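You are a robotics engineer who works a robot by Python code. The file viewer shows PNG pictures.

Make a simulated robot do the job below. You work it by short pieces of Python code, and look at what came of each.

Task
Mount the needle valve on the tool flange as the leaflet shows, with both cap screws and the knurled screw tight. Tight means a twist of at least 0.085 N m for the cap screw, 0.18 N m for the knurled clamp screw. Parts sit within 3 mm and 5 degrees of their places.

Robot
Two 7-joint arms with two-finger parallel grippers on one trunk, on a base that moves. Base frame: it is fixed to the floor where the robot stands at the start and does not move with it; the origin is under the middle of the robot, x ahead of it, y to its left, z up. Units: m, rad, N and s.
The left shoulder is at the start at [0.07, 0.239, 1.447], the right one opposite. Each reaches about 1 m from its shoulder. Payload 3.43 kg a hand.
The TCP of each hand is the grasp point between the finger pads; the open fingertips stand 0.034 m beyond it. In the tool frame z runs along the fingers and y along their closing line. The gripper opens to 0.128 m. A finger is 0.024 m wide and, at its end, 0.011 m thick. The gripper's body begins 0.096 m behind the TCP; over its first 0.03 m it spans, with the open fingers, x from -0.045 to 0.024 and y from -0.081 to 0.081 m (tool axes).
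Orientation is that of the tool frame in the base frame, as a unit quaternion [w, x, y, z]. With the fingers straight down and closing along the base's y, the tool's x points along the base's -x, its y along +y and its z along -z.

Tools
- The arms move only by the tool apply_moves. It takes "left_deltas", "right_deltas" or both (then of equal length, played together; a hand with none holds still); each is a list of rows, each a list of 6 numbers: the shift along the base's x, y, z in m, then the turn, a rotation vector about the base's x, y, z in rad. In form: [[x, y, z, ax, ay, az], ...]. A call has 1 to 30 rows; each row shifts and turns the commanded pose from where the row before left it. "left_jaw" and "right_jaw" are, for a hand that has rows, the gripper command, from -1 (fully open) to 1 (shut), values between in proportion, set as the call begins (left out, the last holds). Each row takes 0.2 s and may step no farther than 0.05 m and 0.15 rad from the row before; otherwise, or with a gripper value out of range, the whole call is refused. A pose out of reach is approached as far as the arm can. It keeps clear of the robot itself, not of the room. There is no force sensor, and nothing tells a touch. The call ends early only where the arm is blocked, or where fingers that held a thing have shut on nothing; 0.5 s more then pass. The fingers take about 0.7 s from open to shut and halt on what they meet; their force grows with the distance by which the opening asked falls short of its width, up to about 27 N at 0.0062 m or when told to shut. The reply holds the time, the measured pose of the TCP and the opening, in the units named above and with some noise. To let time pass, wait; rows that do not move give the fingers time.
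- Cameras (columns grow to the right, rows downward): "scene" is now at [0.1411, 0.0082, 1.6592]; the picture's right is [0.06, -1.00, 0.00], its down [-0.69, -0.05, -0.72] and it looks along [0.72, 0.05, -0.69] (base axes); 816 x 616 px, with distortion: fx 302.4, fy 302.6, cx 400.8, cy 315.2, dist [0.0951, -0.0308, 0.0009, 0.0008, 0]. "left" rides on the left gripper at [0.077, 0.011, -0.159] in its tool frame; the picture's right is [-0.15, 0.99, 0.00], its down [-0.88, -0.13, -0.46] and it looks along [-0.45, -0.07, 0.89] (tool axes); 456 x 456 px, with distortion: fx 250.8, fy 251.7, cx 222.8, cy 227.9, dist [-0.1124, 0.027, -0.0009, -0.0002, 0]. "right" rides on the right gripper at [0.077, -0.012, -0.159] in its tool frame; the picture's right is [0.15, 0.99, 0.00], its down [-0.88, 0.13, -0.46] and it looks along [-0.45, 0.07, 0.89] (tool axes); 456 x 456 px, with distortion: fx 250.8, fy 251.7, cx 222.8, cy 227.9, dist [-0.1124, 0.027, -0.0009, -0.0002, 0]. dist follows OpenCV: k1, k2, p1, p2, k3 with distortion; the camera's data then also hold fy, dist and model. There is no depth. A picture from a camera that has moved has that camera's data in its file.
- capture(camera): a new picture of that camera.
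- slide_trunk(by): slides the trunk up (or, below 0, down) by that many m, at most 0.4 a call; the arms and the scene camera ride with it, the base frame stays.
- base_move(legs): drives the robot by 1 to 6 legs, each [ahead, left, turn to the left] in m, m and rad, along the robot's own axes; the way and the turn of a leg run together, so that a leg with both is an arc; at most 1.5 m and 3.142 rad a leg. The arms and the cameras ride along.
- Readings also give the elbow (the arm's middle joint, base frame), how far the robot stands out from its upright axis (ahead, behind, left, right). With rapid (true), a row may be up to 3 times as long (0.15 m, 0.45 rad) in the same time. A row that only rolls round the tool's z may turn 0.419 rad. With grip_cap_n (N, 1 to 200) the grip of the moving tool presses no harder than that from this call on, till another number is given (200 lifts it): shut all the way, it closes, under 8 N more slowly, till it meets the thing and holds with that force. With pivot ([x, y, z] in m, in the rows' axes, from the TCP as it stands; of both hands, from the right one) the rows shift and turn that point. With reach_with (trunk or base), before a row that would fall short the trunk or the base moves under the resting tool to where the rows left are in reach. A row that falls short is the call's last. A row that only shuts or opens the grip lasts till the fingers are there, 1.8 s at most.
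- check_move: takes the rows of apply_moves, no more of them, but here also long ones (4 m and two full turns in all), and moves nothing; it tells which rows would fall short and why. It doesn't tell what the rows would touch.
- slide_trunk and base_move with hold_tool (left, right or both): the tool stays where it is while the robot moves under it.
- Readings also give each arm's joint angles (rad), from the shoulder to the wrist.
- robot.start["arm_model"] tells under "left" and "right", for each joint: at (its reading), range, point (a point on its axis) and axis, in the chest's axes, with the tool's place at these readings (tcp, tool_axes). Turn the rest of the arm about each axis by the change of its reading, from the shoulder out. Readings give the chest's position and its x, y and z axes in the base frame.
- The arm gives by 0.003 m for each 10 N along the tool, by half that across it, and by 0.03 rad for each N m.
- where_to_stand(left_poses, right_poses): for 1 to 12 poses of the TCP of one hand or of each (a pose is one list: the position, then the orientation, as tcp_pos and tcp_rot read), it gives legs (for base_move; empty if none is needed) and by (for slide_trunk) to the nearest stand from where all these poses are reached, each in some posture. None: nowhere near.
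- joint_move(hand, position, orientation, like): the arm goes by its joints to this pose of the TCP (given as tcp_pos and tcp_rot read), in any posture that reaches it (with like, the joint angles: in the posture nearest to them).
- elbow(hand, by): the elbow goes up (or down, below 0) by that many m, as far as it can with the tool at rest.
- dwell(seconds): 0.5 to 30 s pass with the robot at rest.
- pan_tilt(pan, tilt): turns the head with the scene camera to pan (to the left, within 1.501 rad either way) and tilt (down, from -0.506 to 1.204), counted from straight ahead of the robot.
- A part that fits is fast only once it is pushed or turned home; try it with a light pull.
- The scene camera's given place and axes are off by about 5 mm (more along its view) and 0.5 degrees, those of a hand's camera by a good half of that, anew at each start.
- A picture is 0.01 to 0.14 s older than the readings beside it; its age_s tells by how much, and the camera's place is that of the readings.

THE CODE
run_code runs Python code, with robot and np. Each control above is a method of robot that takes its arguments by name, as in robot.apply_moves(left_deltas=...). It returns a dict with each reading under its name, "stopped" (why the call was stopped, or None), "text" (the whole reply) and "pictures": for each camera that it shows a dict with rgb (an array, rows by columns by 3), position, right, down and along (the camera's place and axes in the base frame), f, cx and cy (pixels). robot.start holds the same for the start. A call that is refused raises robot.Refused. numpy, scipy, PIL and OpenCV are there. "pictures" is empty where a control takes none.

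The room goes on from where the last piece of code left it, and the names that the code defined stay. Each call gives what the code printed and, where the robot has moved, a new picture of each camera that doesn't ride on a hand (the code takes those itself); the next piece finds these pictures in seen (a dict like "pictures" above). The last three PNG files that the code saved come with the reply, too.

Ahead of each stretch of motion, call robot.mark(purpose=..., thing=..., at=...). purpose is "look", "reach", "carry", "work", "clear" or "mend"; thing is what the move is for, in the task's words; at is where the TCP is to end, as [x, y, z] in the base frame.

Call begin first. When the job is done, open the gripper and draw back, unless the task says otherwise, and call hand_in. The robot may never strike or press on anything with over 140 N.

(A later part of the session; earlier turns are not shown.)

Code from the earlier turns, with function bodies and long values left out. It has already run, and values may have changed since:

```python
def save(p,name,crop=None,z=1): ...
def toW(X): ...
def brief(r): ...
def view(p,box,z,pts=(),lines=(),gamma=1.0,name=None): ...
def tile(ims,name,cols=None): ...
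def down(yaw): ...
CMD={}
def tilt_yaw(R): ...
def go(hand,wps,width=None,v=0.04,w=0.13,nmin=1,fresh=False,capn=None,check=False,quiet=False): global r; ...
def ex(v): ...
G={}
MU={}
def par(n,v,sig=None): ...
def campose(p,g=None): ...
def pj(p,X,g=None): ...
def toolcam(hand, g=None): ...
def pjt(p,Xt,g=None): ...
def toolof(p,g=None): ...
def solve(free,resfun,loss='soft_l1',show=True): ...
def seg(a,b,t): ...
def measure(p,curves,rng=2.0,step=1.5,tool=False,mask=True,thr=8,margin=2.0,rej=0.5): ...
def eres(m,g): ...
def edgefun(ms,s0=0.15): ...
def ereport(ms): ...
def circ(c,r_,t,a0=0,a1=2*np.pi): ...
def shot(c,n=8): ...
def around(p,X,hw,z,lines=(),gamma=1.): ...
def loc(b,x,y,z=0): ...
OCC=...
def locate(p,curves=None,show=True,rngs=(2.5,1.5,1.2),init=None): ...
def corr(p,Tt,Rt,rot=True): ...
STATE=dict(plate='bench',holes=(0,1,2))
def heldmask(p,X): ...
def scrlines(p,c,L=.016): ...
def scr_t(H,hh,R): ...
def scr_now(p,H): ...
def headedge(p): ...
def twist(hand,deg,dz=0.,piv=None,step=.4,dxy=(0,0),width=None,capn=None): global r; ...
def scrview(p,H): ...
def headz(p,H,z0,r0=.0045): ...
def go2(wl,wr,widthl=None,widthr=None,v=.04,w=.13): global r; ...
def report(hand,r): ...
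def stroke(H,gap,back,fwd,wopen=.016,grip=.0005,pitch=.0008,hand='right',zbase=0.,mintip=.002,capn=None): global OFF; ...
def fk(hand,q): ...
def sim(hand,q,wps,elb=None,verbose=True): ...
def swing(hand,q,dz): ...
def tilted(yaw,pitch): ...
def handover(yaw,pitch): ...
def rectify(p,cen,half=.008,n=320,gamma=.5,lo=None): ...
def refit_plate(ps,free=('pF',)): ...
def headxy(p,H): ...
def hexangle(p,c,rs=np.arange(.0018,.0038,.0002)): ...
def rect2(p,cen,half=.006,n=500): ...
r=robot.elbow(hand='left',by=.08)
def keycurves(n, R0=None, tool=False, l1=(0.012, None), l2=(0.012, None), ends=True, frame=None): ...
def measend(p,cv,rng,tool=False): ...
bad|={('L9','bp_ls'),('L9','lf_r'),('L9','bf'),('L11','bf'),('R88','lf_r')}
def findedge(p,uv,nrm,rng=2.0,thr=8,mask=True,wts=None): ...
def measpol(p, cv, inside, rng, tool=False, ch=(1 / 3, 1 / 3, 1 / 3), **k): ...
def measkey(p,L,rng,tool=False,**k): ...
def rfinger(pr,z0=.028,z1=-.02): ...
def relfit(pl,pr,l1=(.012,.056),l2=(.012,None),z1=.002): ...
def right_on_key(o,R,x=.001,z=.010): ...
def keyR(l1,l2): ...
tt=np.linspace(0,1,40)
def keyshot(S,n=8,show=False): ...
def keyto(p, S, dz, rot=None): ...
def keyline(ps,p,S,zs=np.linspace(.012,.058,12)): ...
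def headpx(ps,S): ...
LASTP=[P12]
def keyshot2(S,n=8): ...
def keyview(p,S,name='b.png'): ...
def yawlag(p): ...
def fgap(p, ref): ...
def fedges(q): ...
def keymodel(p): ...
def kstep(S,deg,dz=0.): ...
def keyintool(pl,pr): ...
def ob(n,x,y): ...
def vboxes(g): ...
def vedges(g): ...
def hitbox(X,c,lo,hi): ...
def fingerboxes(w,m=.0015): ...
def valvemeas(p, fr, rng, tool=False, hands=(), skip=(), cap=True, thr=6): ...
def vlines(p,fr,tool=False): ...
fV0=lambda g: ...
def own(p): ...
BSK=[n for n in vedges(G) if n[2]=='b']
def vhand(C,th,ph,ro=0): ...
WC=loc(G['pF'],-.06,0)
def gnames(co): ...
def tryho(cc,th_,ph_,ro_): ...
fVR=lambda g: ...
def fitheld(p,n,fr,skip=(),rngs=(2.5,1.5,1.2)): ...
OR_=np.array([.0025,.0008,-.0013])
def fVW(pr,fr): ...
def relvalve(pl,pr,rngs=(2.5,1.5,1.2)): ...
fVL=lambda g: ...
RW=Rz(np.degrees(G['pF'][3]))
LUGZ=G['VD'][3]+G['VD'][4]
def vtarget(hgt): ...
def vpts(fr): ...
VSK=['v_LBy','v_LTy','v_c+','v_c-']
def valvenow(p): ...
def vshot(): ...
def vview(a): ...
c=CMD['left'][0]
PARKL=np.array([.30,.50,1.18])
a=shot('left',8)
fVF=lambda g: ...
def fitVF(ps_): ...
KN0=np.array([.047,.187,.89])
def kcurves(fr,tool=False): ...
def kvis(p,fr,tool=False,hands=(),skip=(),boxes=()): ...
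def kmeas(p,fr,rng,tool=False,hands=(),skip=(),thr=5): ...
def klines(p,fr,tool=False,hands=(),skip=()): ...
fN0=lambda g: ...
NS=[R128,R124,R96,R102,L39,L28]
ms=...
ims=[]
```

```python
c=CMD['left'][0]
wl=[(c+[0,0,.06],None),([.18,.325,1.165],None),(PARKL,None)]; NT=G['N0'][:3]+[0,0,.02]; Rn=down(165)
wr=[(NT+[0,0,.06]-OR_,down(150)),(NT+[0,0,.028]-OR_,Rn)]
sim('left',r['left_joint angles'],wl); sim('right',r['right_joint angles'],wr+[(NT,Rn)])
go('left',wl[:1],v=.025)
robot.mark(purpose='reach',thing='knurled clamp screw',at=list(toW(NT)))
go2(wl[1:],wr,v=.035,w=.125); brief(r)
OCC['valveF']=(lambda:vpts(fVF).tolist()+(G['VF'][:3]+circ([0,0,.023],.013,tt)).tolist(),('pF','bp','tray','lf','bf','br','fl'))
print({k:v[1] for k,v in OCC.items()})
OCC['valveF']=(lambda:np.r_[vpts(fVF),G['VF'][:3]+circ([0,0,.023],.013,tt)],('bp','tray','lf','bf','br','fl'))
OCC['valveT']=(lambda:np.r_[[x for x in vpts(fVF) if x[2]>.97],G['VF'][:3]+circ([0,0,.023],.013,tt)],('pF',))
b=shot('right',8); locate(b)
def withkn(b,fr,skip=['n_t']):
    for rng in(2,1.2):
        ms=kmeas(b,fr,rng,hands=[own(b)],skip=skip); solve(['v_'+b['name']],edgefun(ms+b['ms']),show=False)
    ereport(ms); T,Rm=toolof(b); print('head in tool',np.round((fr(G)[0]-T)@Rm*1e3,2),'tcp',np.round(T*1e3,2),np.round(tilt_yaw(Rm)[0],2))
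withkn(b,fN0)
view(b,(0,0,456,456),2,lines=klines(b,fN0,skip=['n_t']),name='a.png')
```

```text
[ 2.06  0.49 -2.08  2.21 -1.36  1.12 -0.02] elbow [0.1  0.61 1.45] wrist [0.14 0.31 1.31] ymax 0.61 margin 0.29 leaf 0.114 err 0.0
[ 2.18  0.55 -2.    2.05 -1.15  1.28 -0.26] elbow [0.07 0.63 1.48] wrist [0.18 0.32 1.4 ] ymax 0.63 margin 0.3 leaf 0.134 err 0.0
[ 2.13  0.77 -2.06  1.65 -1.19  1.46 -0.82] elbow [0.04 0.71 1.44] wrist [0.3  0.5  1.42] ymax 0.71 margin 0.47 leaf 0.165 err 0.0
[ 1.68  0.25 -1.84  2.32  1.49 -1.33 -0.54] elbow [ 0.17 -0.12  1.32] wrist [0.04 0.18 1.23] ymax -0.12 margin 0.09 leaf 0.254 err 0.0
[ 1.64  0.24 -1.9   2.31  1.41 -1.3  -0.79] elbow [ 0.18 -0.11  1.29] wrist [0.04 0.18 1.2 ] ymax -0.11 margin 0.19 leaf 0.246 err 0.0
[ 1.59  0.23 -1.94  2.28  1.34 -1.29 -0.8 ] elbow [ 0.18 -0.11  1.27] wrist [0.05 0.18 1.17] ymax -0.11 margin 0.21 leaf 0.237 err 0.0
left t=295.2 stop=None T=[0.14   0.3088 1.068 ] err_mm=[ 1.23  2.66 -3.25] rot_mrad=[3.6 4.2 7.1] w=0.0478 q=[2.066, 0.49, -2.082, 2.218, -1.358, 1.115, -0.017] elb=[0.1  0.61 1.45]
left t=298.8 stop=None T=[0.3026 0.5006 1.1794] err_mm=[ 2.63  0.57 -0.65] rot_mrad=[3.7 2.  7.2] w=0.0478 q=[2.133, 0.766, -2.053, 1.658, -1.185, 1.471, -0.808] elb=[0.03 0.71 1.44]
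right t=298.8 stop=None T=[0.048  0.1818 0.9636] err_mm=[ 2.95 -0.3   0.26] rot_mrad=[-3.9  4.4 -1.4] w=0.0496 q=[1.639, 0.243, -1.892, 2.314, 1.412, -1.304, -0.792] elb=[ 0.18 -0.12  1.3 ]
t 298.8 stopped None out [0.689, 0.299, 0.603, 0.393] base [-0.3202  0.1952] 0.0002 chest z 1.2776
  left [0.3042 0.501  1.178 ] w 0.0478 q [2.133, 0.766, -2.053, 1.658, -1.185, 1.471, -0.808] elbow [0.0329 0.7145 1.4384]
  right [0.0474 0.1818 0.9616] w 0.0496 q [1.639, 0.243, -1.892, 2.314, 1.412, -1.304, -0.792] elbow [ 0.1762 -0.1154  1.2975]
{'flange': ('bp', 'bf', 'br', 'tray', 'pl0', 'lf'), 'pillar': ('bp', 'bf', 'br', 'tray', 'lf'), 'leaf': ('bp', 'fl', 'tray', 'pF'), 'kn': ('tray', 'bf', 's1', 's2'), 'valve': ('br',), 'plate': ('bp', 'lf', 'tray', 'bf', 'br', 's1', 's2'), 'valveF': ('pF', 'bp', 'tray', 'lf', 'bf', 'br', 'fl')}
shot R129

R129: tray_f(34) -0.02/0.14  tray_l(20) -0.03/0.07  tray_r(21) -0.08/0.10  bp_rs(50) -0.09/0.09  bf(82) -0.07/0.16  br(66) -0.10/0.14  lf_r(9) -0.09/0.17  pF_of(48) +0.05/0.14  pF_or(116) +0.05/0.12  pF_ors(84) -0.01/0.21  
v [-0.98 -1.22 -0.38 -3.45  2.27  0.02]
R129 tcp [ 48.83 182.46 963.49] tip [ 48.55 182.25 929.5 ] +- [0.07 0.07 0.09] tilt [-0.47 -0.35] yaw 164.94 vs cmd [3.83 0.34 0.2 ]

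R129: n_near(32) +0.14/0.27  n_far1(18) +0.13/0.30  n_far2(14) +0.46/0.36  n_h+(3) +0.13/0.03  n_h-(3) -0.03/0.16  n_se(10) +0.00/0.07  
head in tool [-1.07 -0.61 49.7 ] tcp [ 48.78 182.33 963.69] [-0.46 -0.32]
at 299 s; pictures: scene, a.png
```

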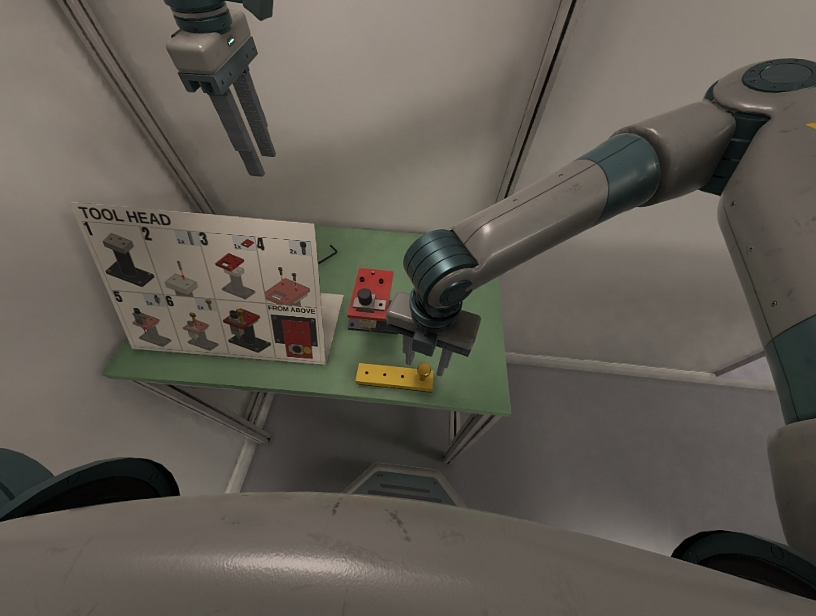

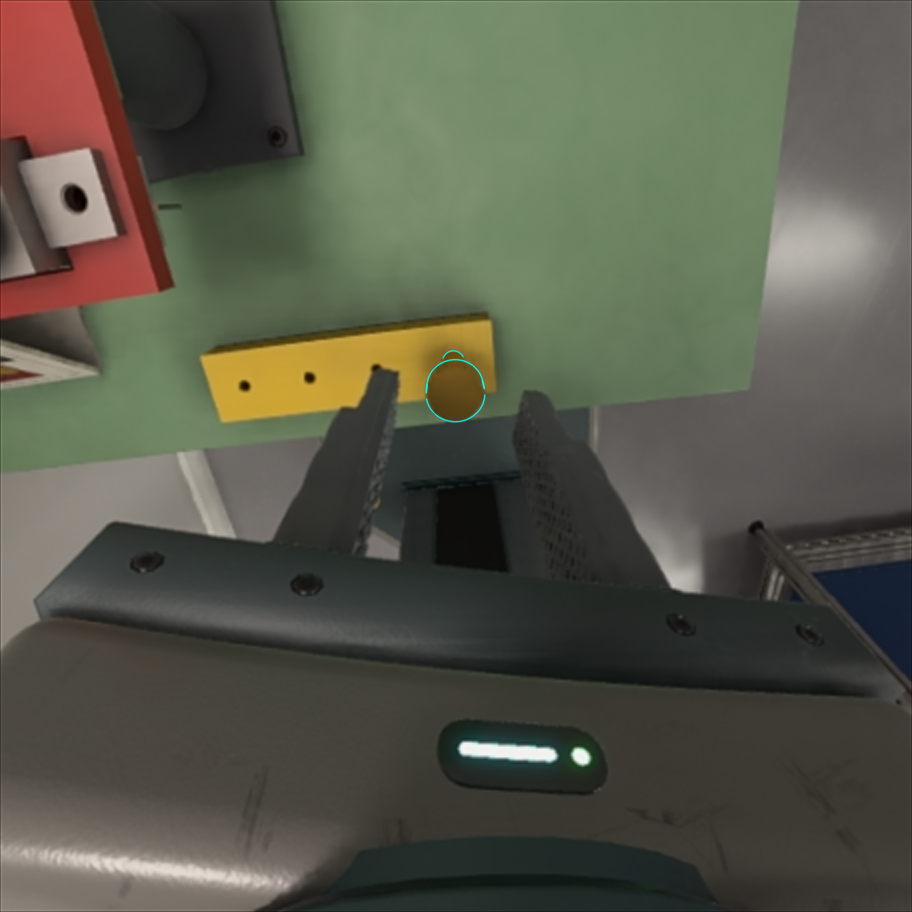

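```python
go('right',[corr(R129,NT,Rn)],v=.014,width=.04)
b=shot('right',8); locate(b,show=False); withkn(b,fN0)
view(b,(150,130,310,250),6,lines=klines(b,fN0,skip=['n_t']),name='a.png')
```

```text
right t=300.0 stop=None T=[0.0469 0.1831 0.9338] err_mm=[3.2  0.44 0.21] rot_mrad=[-2.8  9.7 -2.3] w=0.0393 q=[1.585, 0.236, -1.936, 2.299, 1.328, -1.292, -0.78] elb=[ 0.18 -0.11  1.27]
shot R130
R130 tcp [ 48.06 182.97 934.9 ] tip [ 47.94 182.97 900.9 ] +- [0.06 0.06 0.07] tilt [-0.2   0.01] yaw 164.94 vs cmd [4.34 0.26 1.3 ]

R130: n_near(25) +0.08/0.22  n_far1(16) +0.03/0.36  n_far2(16) +0.01/0.16  n_h+(3) +0.17/0.12  n_h-(3) +0.20/0.08  n_se(11) -0.05/0.08  
head in tool [-0.57  0.06 20.99] tcp [ 48.14 182.81 934.98] [-0.19  0.04]
at 300 s; pictures: scene, a.png
```

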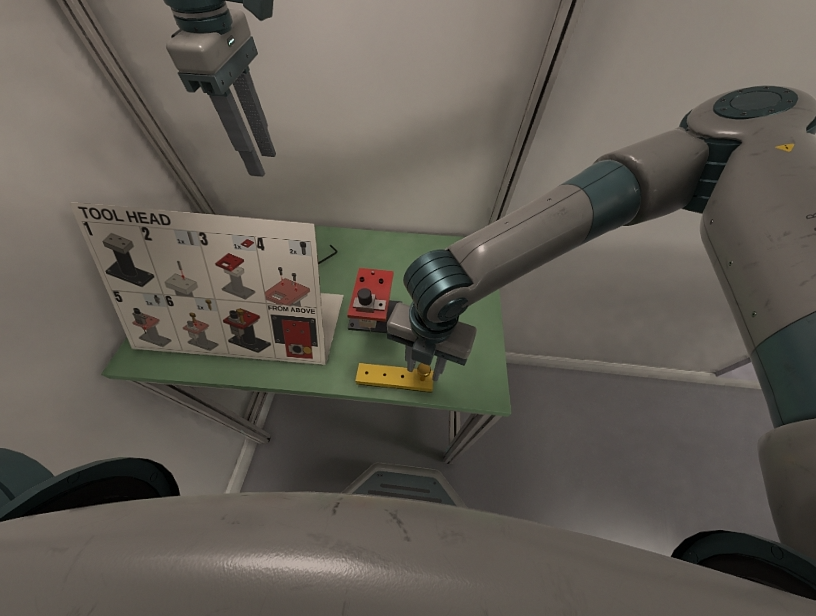

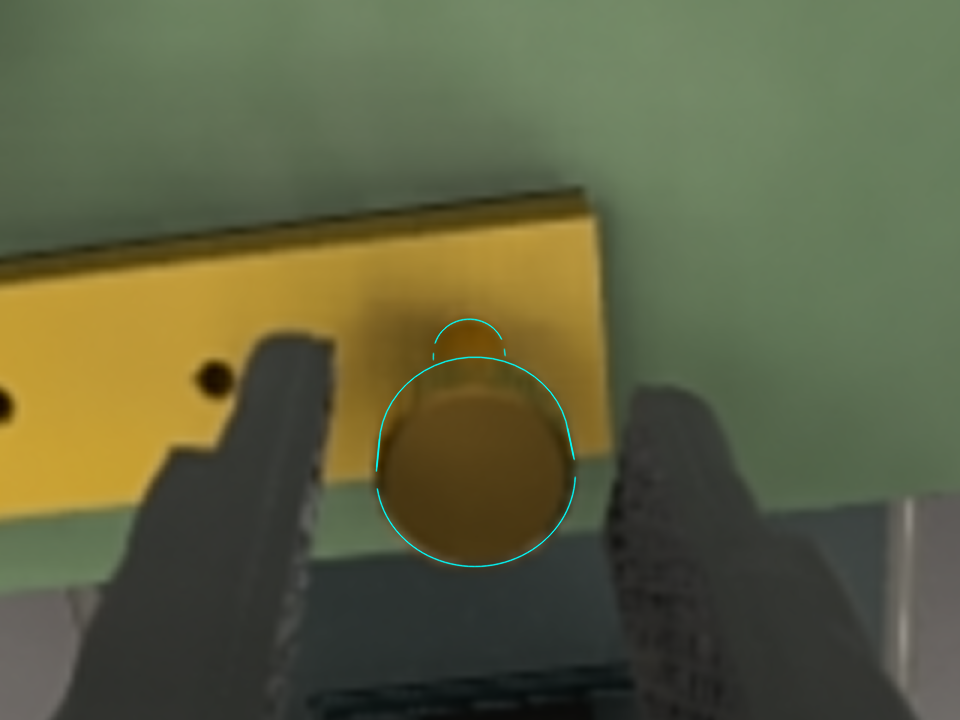

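```python
go('right',[(CMD['right'][0]+[-.0004,0,-.0005],None)],width=0)
b0=shot('right',6); locate(b0,show=False); withkn(b0,fN0); T,Rm=toolof(b0); o,R=fN0(G)
RNr=np.diag([1.,-1,-1]); zt=Rm.T@R[:,2]
par('NR',list((o-T)@Rm)+[0,-zt[0]],[.0005,.0002,.0003,.005,.01]); fNR=lambda g:(g['NR'][:3],ex(np.r_[g['NR'][3:],0])@RNr); print(fNR(G)[1][:,2],zt)
HK=loc(G['pF'],-.06,-.029)+[0,0,.006]
robot.mark(purpose='carry',thing='knurled clamp screw',at=list(toW(HK+[0,0,.08])))
c=CMD['right'][0]
go('right',[(c+[0,0,.04],None)],v=.01)
STATE['kn']=False
b=shot('right',8)
def fitNR(p,skip=['n_t']):
    for rng in(1.5,1.2):
        ms=kmeas(p,fNR,rng,tool=True,hands=[(np.zeros(3),np.eye(3),p['w'])],skip=skip)
        for k in range(2):
            solve(['NR'],edgefun(ms),show=(rng==1.2 and k==1))
            for m in ms: m['w']=1/np.sqrt(1+np.mean(eres(m,G)**2)/.3**2)
    ereport(ms)
fitNR(b0); fitNR(b)
def npts():
    o,R=fNR(G); return o+np.r_[circ([0,0,0],.013,tt),circ([0,0,-.012],.013,tt),circ([0,0,-.053],.006,tt),circ([0,0,-.07],.003,tt)]@R.T
heldmask(b,npts()); locate(b)
ps=shot('scene',12); locate(ps,init=LASTP[0],show=False); LASTP[0]=ps; o,R=fVW(b,fNR)(G); u,v=pj(ps,o-.04*R[:,2])[0]
tile([view(b,(190,150,280,240),8,lines=klines(b,fNR,True)),view(ps,(u-20,v-20,u+20,v+20),18,gamma=.7),view(b,(190,150,280,240),8),view(ps,(u-20,v-20,u+20,v+20),18,gamma=.7,lines=klines(ps,fVW(b,fNR)))],'a.png',cols=2)
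```

```text
right t=300.6 stop=None T=[0.0467 0.1831 0.9336] err_mm=[3.39 0.44 0.5 ] rot_mrad=[-2.   8.1 -2.7] w=0.0248 q=[1.585, 0.236, -1.937, 2.3, 1.325, -1.293, -0.777] elb=[ 0.18 -0.11  1.27]
shot R131
R131 tcp [ 48.04 183.19 934.07] tip [ 47.97 183.24 900.07] +- [0.06 0.06 0.07] tilt [-0.11  0.08] yaw 164.92 vs cmd [4.72 0.49 0.98]

R131: n_near(18) +0.24/0.29  n_far1(15) +0.14/0.36  n_far2(10) +0.52/0.29  n_se(10) +0.11/0.08  
head in tool [-0.44  0.23 20.33] tcp [ 48.02 182.98 934.32] [-0.11  0.13]
[ 0.0002  0.     -1.    ] [ 0.0002 -0.0021 -1.    ]
right t=302.3 stop=None T=[0.0475 0.1827 0.9739] err_mm=[4.13 0.03 0.82] rot_mrad=[-4.7  8.8 -2.6] w=0.0248 q=[1.653, 0.246, -1.873, 2.325, 1.429, -1.311, -0.787] elb=[ 0.18 -0.12  1.3 ]
shot R132
NR [-0.45 -0.09 20.72 -5.71 -4.76] +- [0.15 0.1  0.27 3.22 3.13]

R131: n_near(17) +0.24/0.20  n_far1(14) +0.07/0.36  n_far2(11) +0.28/0.28  n_se(10) +0.02/0.13  
NR [-0.5   0.08 20.7  -5.47 -4.69] +- [0.15 0.11 0.27 3.08 3.2 ]

R132: n_near(20) +0.35/0.22  n_far1(13) +0.21/0.38  n_far2(12) +0.22/0.33  n_se(11) +0.01/0.10  

R132: tray_f(44) +0.13/0.22  tray_l(20) -0.11/0.09  tray_r(18) -0.02/0.14  bp_rs(50) -0.11/0.09  bf(102) -0.20/0.16  br(67) -0.06/0.13  lf_r(9) -0.13/0.22  pF_of(55) +0.02/0.12  pF_or(120) -0.02/0.11  pF_ors(118) +0.08/0.32  
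v [-0.69 -1.03 -0.04 -2.12  0.7   0.  ]
R132 tcp [ 48.2  183.39 973.53] tip [ 48.1  183.39 939.53] +- [0.07 0.08 0.1 ] tilt [-0.17  0.  ] yaw 164.91 vs cmd [4.88 0.68 0.43]
shot P26
at 302 s; pictures: scene, a.png
```

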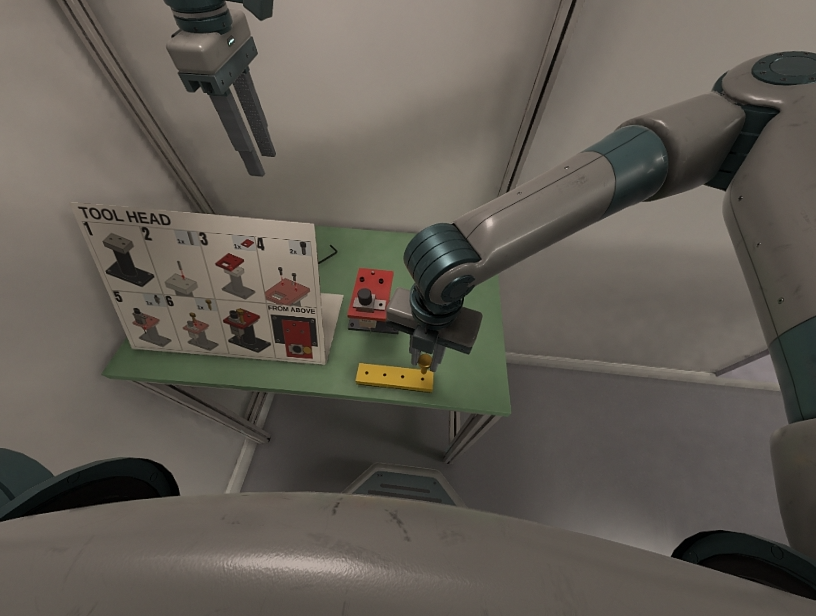

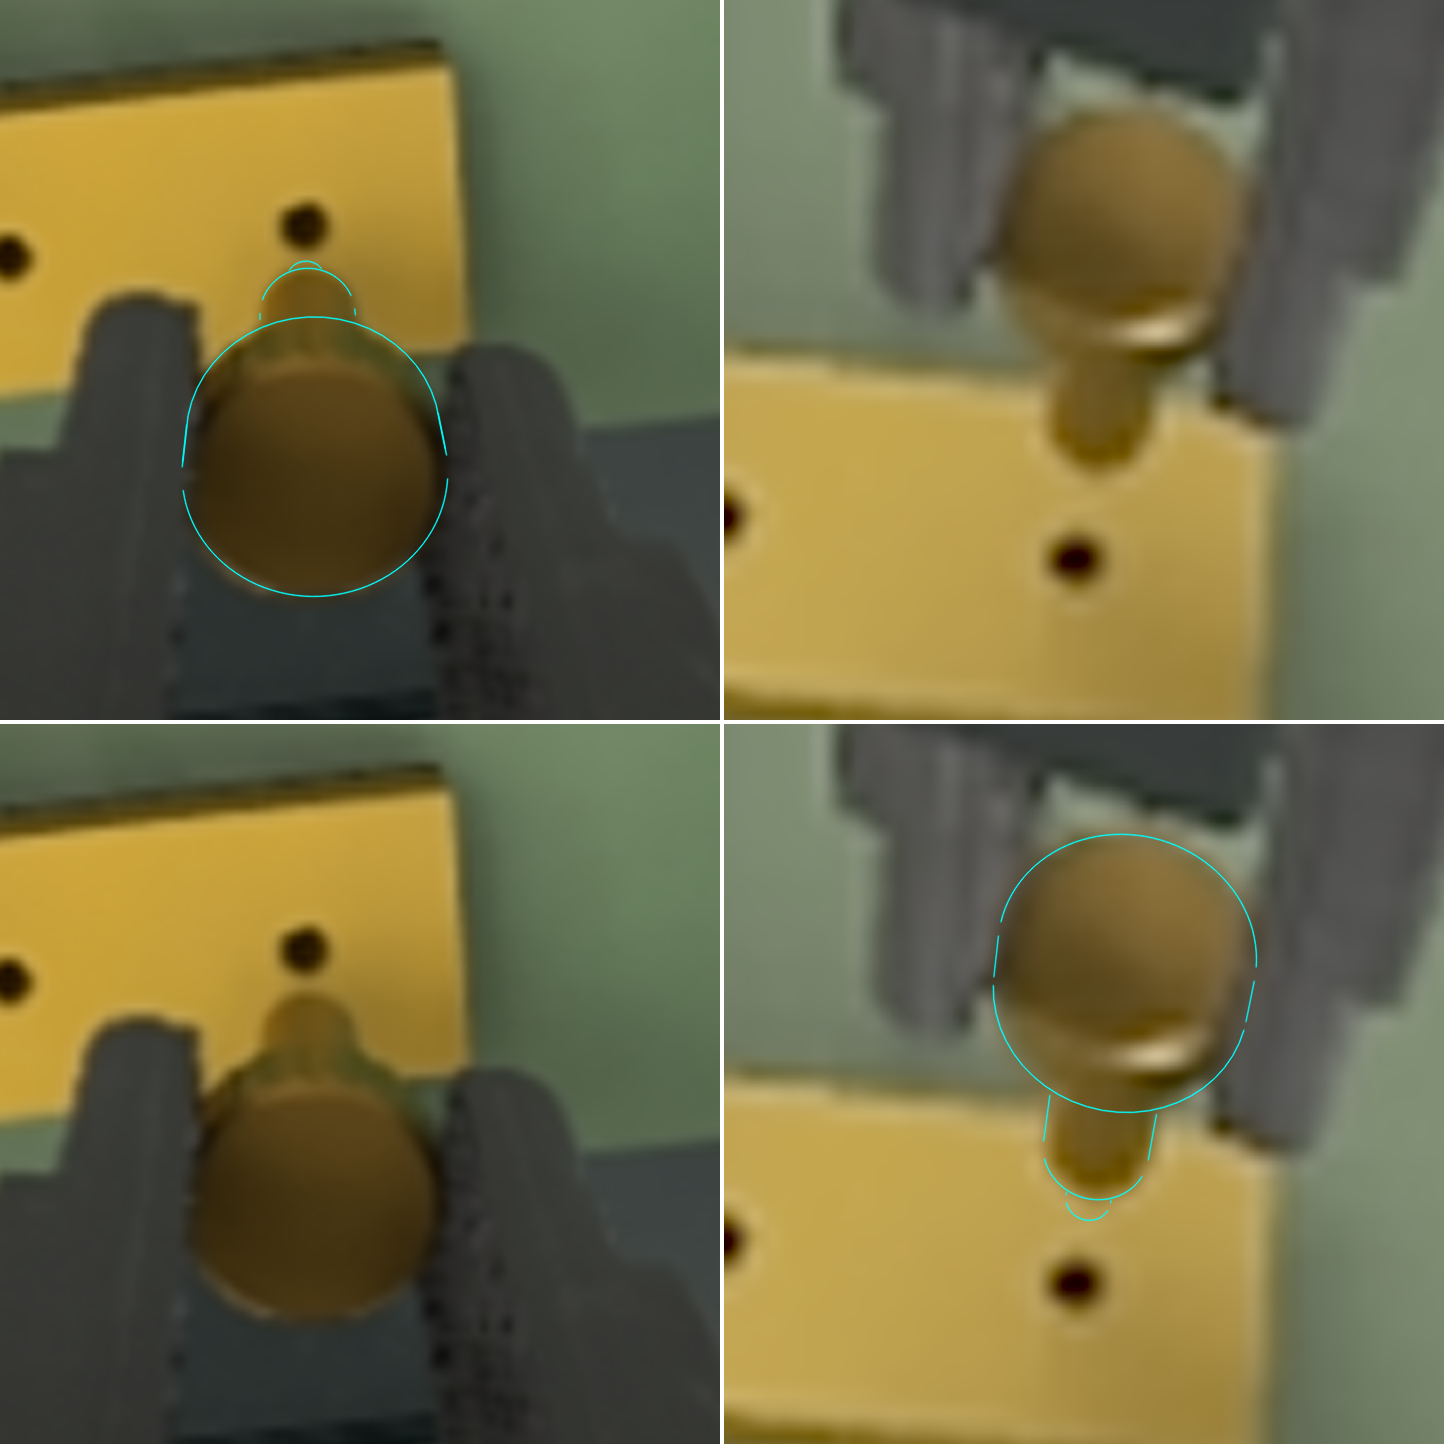

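```python
G['ND'][6]=.0095; G['NR']=np.array([-.47,.05,20.6,-4,-3])*1e-3
def ntarget(hs,yaw):
    # tool pose that puts the shoulder hs above the lug top
    o,R=fNR(G); Rt=down(yaw); z=Rt@R[:,2]; Rt=ex(np.cross(z,[0,0,1.]))@Rt; return HK+[0,0,hs+G['ND'][4]]-Rt@o,Rt
def nnow(p):
    o,R=fVW(p,fNR)(G); s=o-G['ND'][4]*R[:,2]; t=s-G['ND'][6]*R[:,2]; p['sh']=s-HK; p['tip']=t-HK
    print('>>> top',np.round((o-HK)*1e3,2),'shoulder z',round((s-HK)[2]*1e3,2),'tip',np.round((t-HK)*1e3,2),'w',p['w'],'lag',round(yawlag(p),2))
def nshot(n=8):
    b=shot('right',n); heldmask(b,npts()); locate(b,show=False); nnow(b); return b
def nview(b):
    ps=shot('scene',12); locate(ps,init=LASTP[0],show=False); LASTP[0]=ps; b['ps']=ps; u,v=pj(ps,HK+[0,0,.02])[0]; hl_=[circ(HK,.0036,tt)]
    tile([view(b,(185,135,275,225),8,gamma=.7),view(ps,(u-22,v-22,u+22,v+22),16,gamma=.7),view(b,(185,135,275,225),8,gamma=.7,lines=klines(b,fNR,True)+[pj(b,x) for x in hl_]),view(ps,(u-22,v-22,u+22,v+22),16,gamma=.7,lines=klines(ps,fVW(b,fNR))+[pj(ps,x) for x in hl_])],'a.png',cols=2)
tile([around(q,HK,18,12,lines=[circ(HK,.0038,tt),circ(HK-[0,0,.001],.0028,tt)],gamma=.7) for q in(R129,R132,L44)],'b.png')
Tt,Rt=ntarget(.017,248); OFF=np.array([.002,.0005,-.0005])
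wr=[(np.array([.062,.197,1.072])-OFF,down(205)),(Tt-OFF+[-.008,-.008,.008],down(244)),(Tt-OFF,Rt)]
sim('right',r['right_joint angles'],wr)
go('right',wr,v=.025,w=.12)
b=nshot(); ereport(b['ms']); nview(b); save(b,'c.png',z=2)
```

```text
R129 origin 18 81; R132 origin 31 80; L44 origin 200 156; [ 1.81  0.25 -1.71  2.27  1.7  -1.36 -1.59] elbow [ 0.16 -0.12  1.37] wrist [0.06 0.2  1.31] ymax -0.12 margin 0.19 leaf 0.251 err 0.0
[ 1.77  0.12 -1.67  1.93  1.73 -1.43 -2.47] elbow [ 0.17 -0.06  1.36] wrist [0.13 0.27 1.32] ymax -0.06 margin 0.25 leaf 0.166 err 0.0
[ 1.75  0.11 -1.68  1.89  1.71 -1.43 -2.56] elbow [ 0.18 -0.06  1.35] wrist [0.14 0.28 1.31] ymax -0.06 margin 0.45 leaf 0.153 err 0.0
right t=305.7 stop=None T=[0.143  0.2794 1.0736] err_mm=[3.14 1.16 1.33] rot_mrad=[-6.6  1.9  0.4] w=0.0248 q=[1.761, 0.106, -1.679, 1.899, 1.723, -1.431, -2.553] elb=[ 0.17 -0.05  1.35]
shot R133
R133 tcp [ 143.94  278.71 1072.83] tip [ 143.8   278.58 1038.83] +- [0.1  0.12 0.16] tilt [-0.23 -0.22] yaw -111.86 vs cmd [4.05 0.43 0.55]
>>> top [ 2.02 -0.24 70.83] shoulder z 18.06 tip [ 1.93 -0.74  8.56] w 0.0248 lag 0.14

R133: tray_f(51) +0.23/0.18  tray_b(33) +0.05/0.16  bp_fs(7) +0.37/0.22  bp_ls(36) -0.80/0.14  bp_bs(12) +0.28/0.17  bf(85) -0.13/0.12  br(6) +0.15/0.10  lf_r(78) -0.02/0.13  lf_b(29) +0.02/0.11  pF_of(33) +0.14/0.07  pF_ob(47) +0.10/0.10  pF_or(40) -0.07/0.06  
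shot P27
at 306 s; pictures: scene, b.png, a.png, c.png
```

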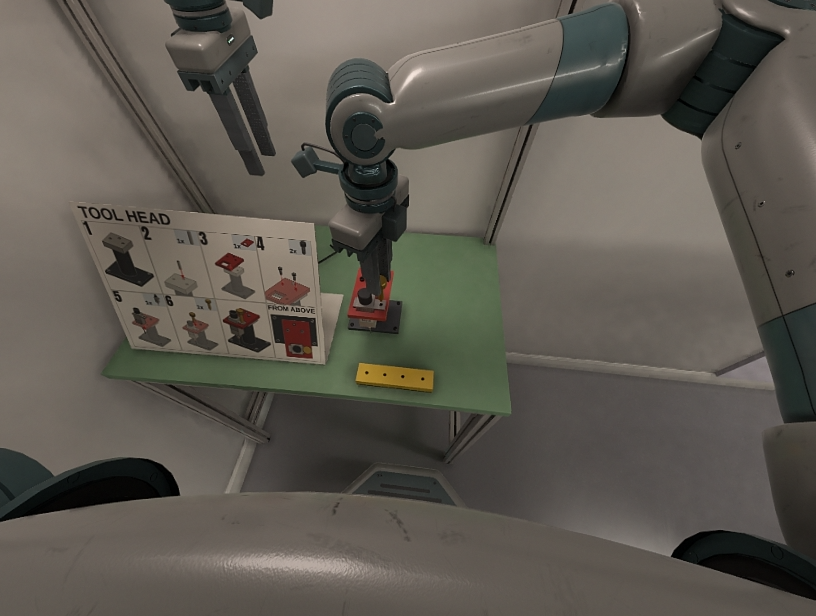

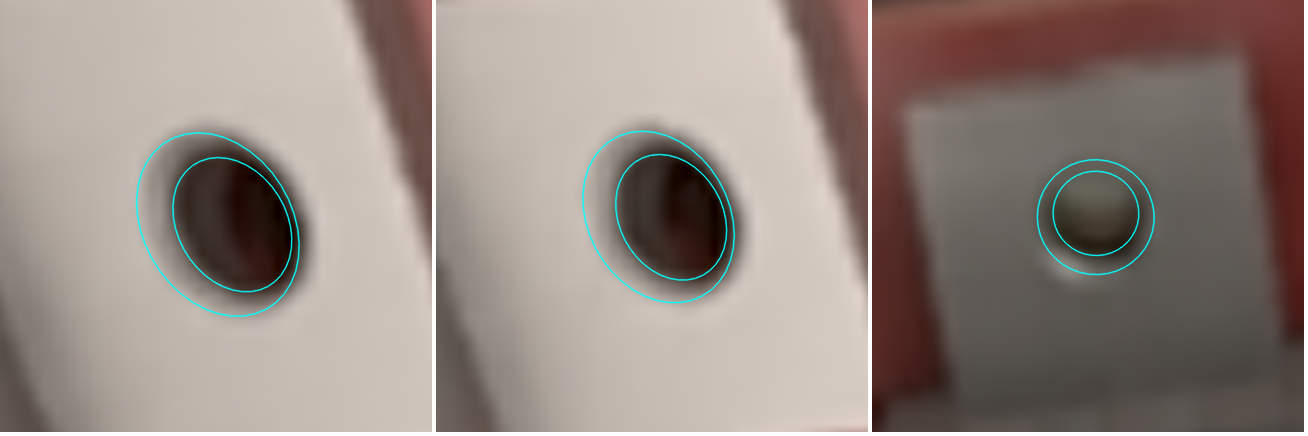

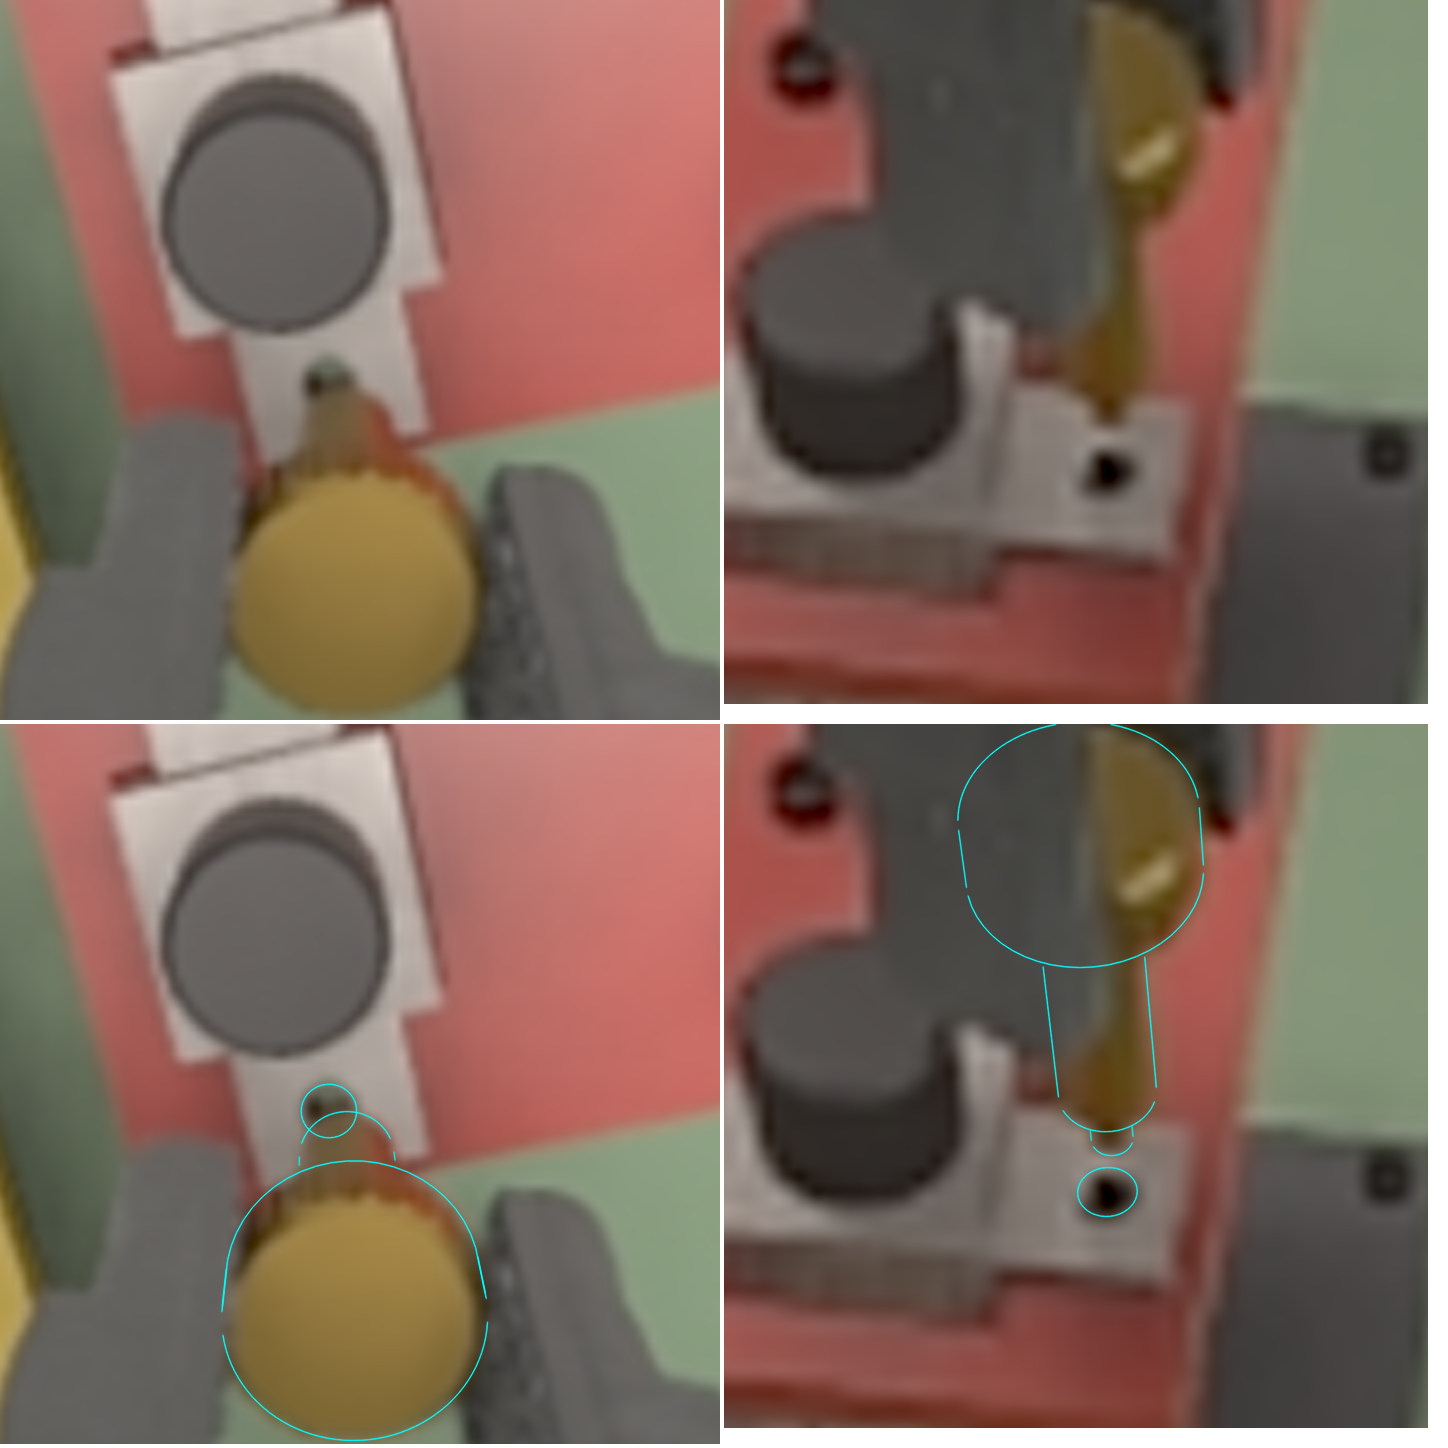

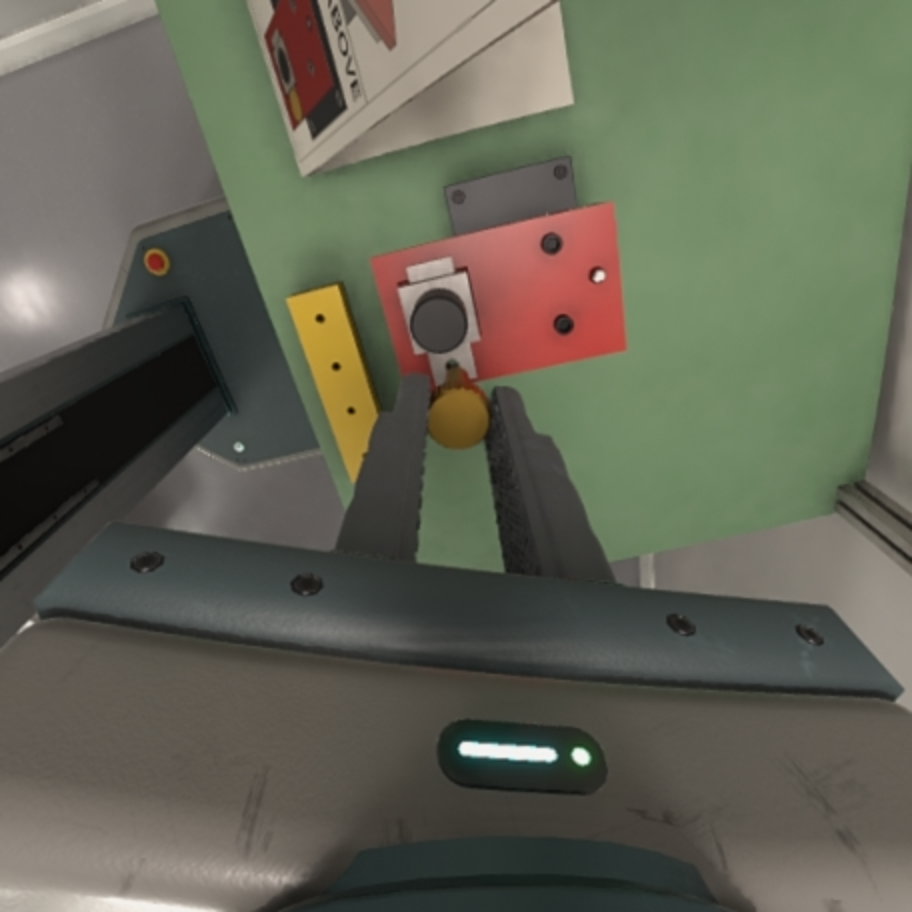

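```python
for i in range(133,260): bad.add(('R%d'%i,'bp_ls'))
locate(R133,show=False); nnow(R133)
go('right',[corr(R133,*ntarget(.0112,248))],v=.004)
b=nshot(); nview(b)
```

```text
R133 tcp [ 143.97  278.68 1072.75] tip [ 143.83  278.54 1038.75] +- [0.09 0.12 0.15] tilt [-0.24 -0.24] yaw -111.88 vs cmd [4.08 0.4  0.47]
>>> top [ 2.04 -0.27 70.75] shoulder z 17.98 tip [ 1.94 -0.79  8.48] w 0.0248 lag 0.12
right t=306.7 stop=None T=[0.1415 0.2789 1.0646] err_mm=[ 3.69  0.48 -0.88] rot_mrad=[-4.6 -2.3  0.9] w=0.0248 q=[1.749, 0.112, -1.684, 1.915, 1.7, -1.415, -2.539] elb=[ 0.17 -0.06  1.35]
shot R134
R134 tcp [ 142.21  278.91 1064.98] tip [ 142.13  279.2  1030.98] +- [0.09 0.16 0.19] tilt [-0.14  0.49] yaw -111.89 vs cmd [ 4.39  0.54 -0.52]
>>> top [ 0.32  0.22 62.97] shoulder z 10.2 tip [0.33 0.48 0.7 ] w 0.0248 lag 0.23
shot P28
at 307 s; pictures: scene, a.png
```

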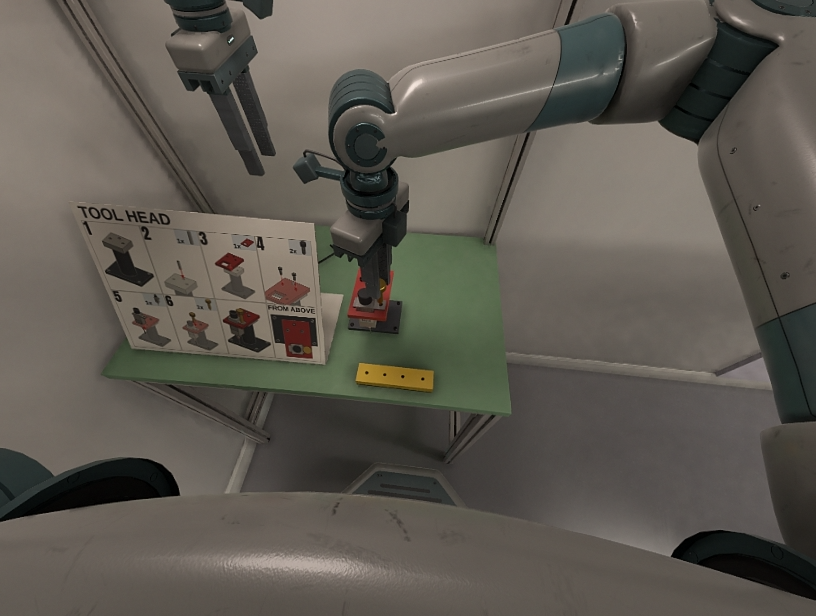

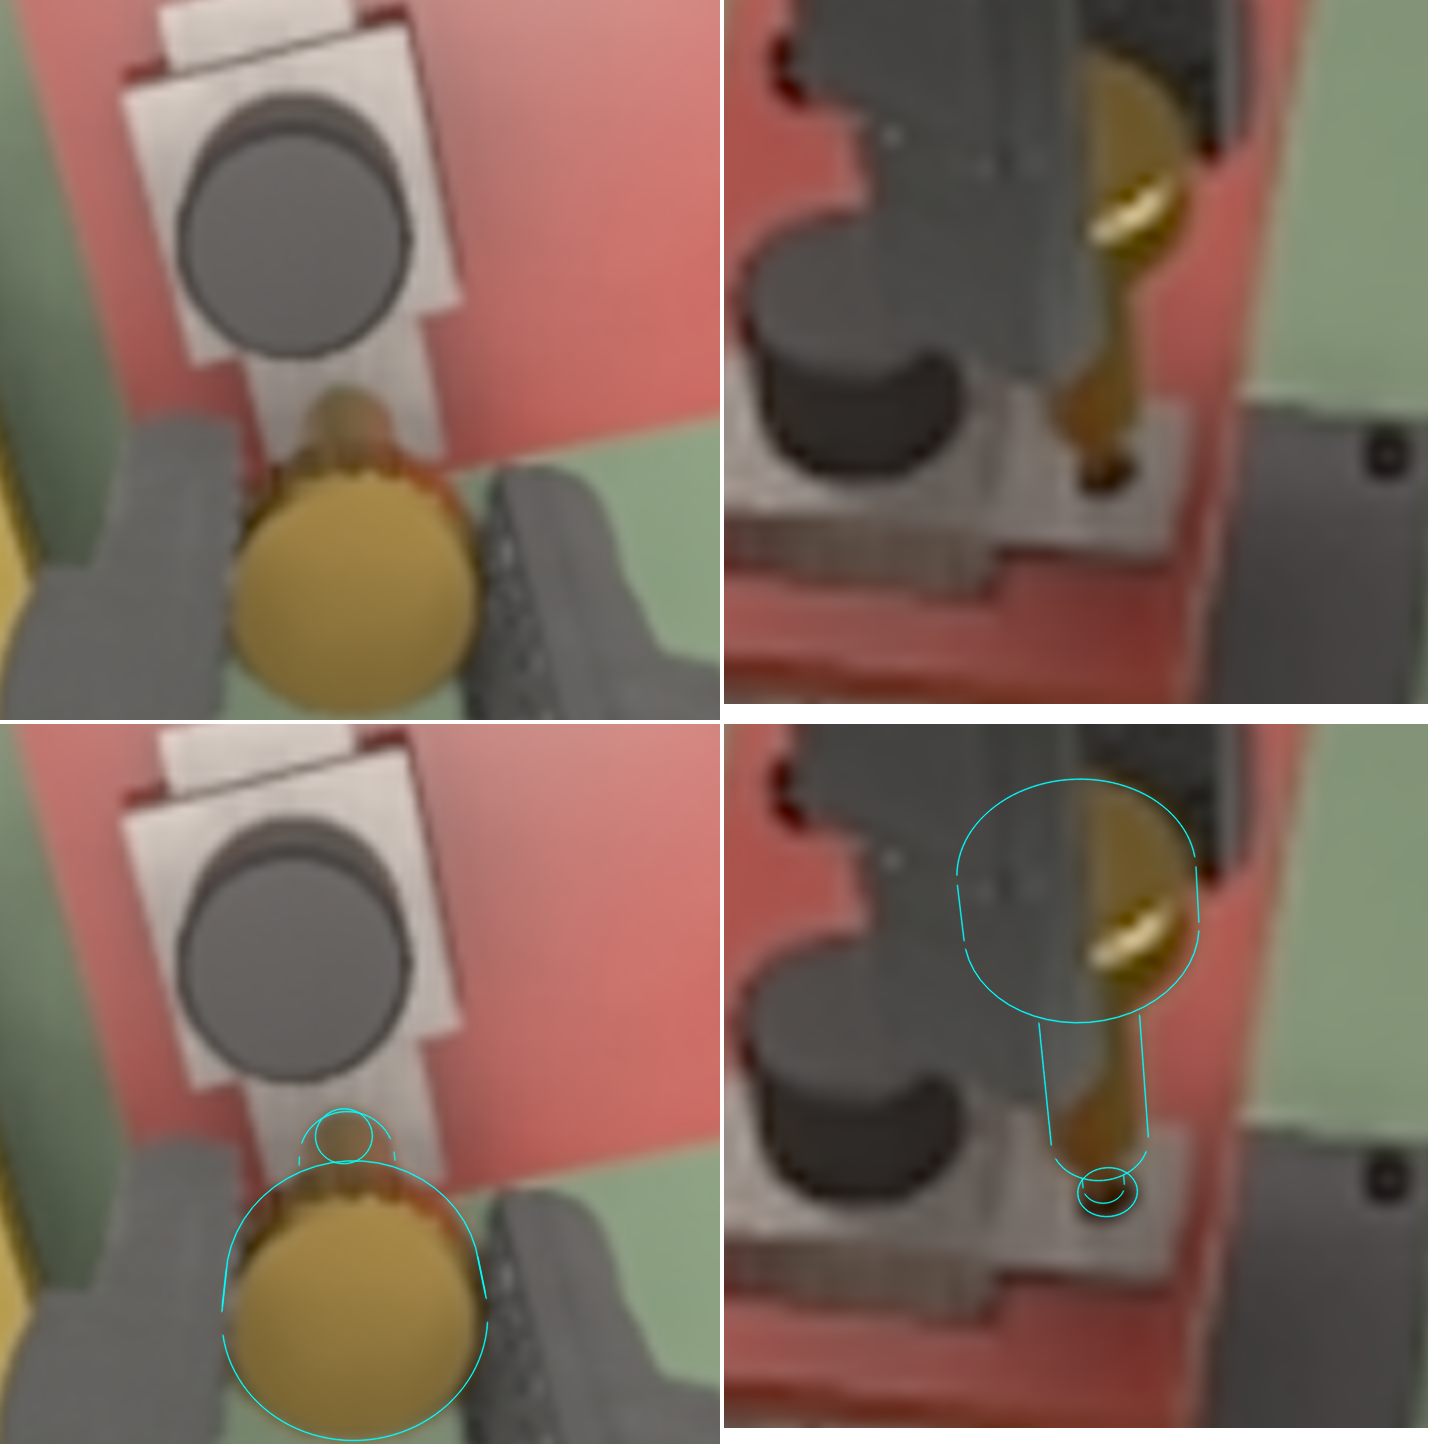

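```python
c=CMD['right'][0]
go('right',[(c+[-.0002,-.0006,-.0005],None),(c+[-.0002,-.0006,-.0045],None)],v=.0017)
b=nshot()
if (toolof(b)[0]-b['cmd'][0])[2]<.0004:
    c=CMD['right'][0]; go('right',[(c+[0,0,-.003],None)],v=.0017); b=nshot()
nview(b)
```

```text
right t=308.1 stop=None T=[0.14   0.2781 1.0608] err_mm=[ 2.35  0.28 -0.25] rot_mrad=[-3.6 -2.   2.2] w=0.0248 q=[1.744, 0.112, -1.688, 1.918, 1.691, -1.412, -2.536] elb=[ 0.18 -0.06  1.35]
shot R135
R135 tcp [ 141.61  278.24 1061.03] tip [ 141.58  278.59 1027.03] +- [0.09 0.15 0.18] tilt [-0.04  0.58] yaw -111.87 vs cmd [3.99 0.47 0.02]
>>> top [-0.25 -0.42 59.02] shoulder z 6.25 tip [-0.13 -0.05 -3.25] w 0.0248 lag 0.25
right t=309.2 stop=None T=[0.1414 0.2783 1.0579] err_mm=[ 3.77  0.52 -0.06] rot_mrad=[-1.3 -4.6  0.8] w=0.0248 q=[1.738, 0.113, -1.691, 1.922, 1.684, -1.408, -2.534] elb=[ 0.18 -0.06  1.34]
shot R136
R136 tcp [ 142.1   278.51 1058.1 ] tip [ 142.15  278.8  1024.1 ] +- [0.08 0.11 0.14] tilt [0.08 0.47] yaw -111.89 vs cmd [4.48 0.74 0.09]
>>> top [ 0.29 -0.18 56.08] shoulder z 3.32 tip [ 0.54  0.06 -6.18] w 0.0248 lag 0.23
shot P29
at 309 s; pictures: scene, a.png
```

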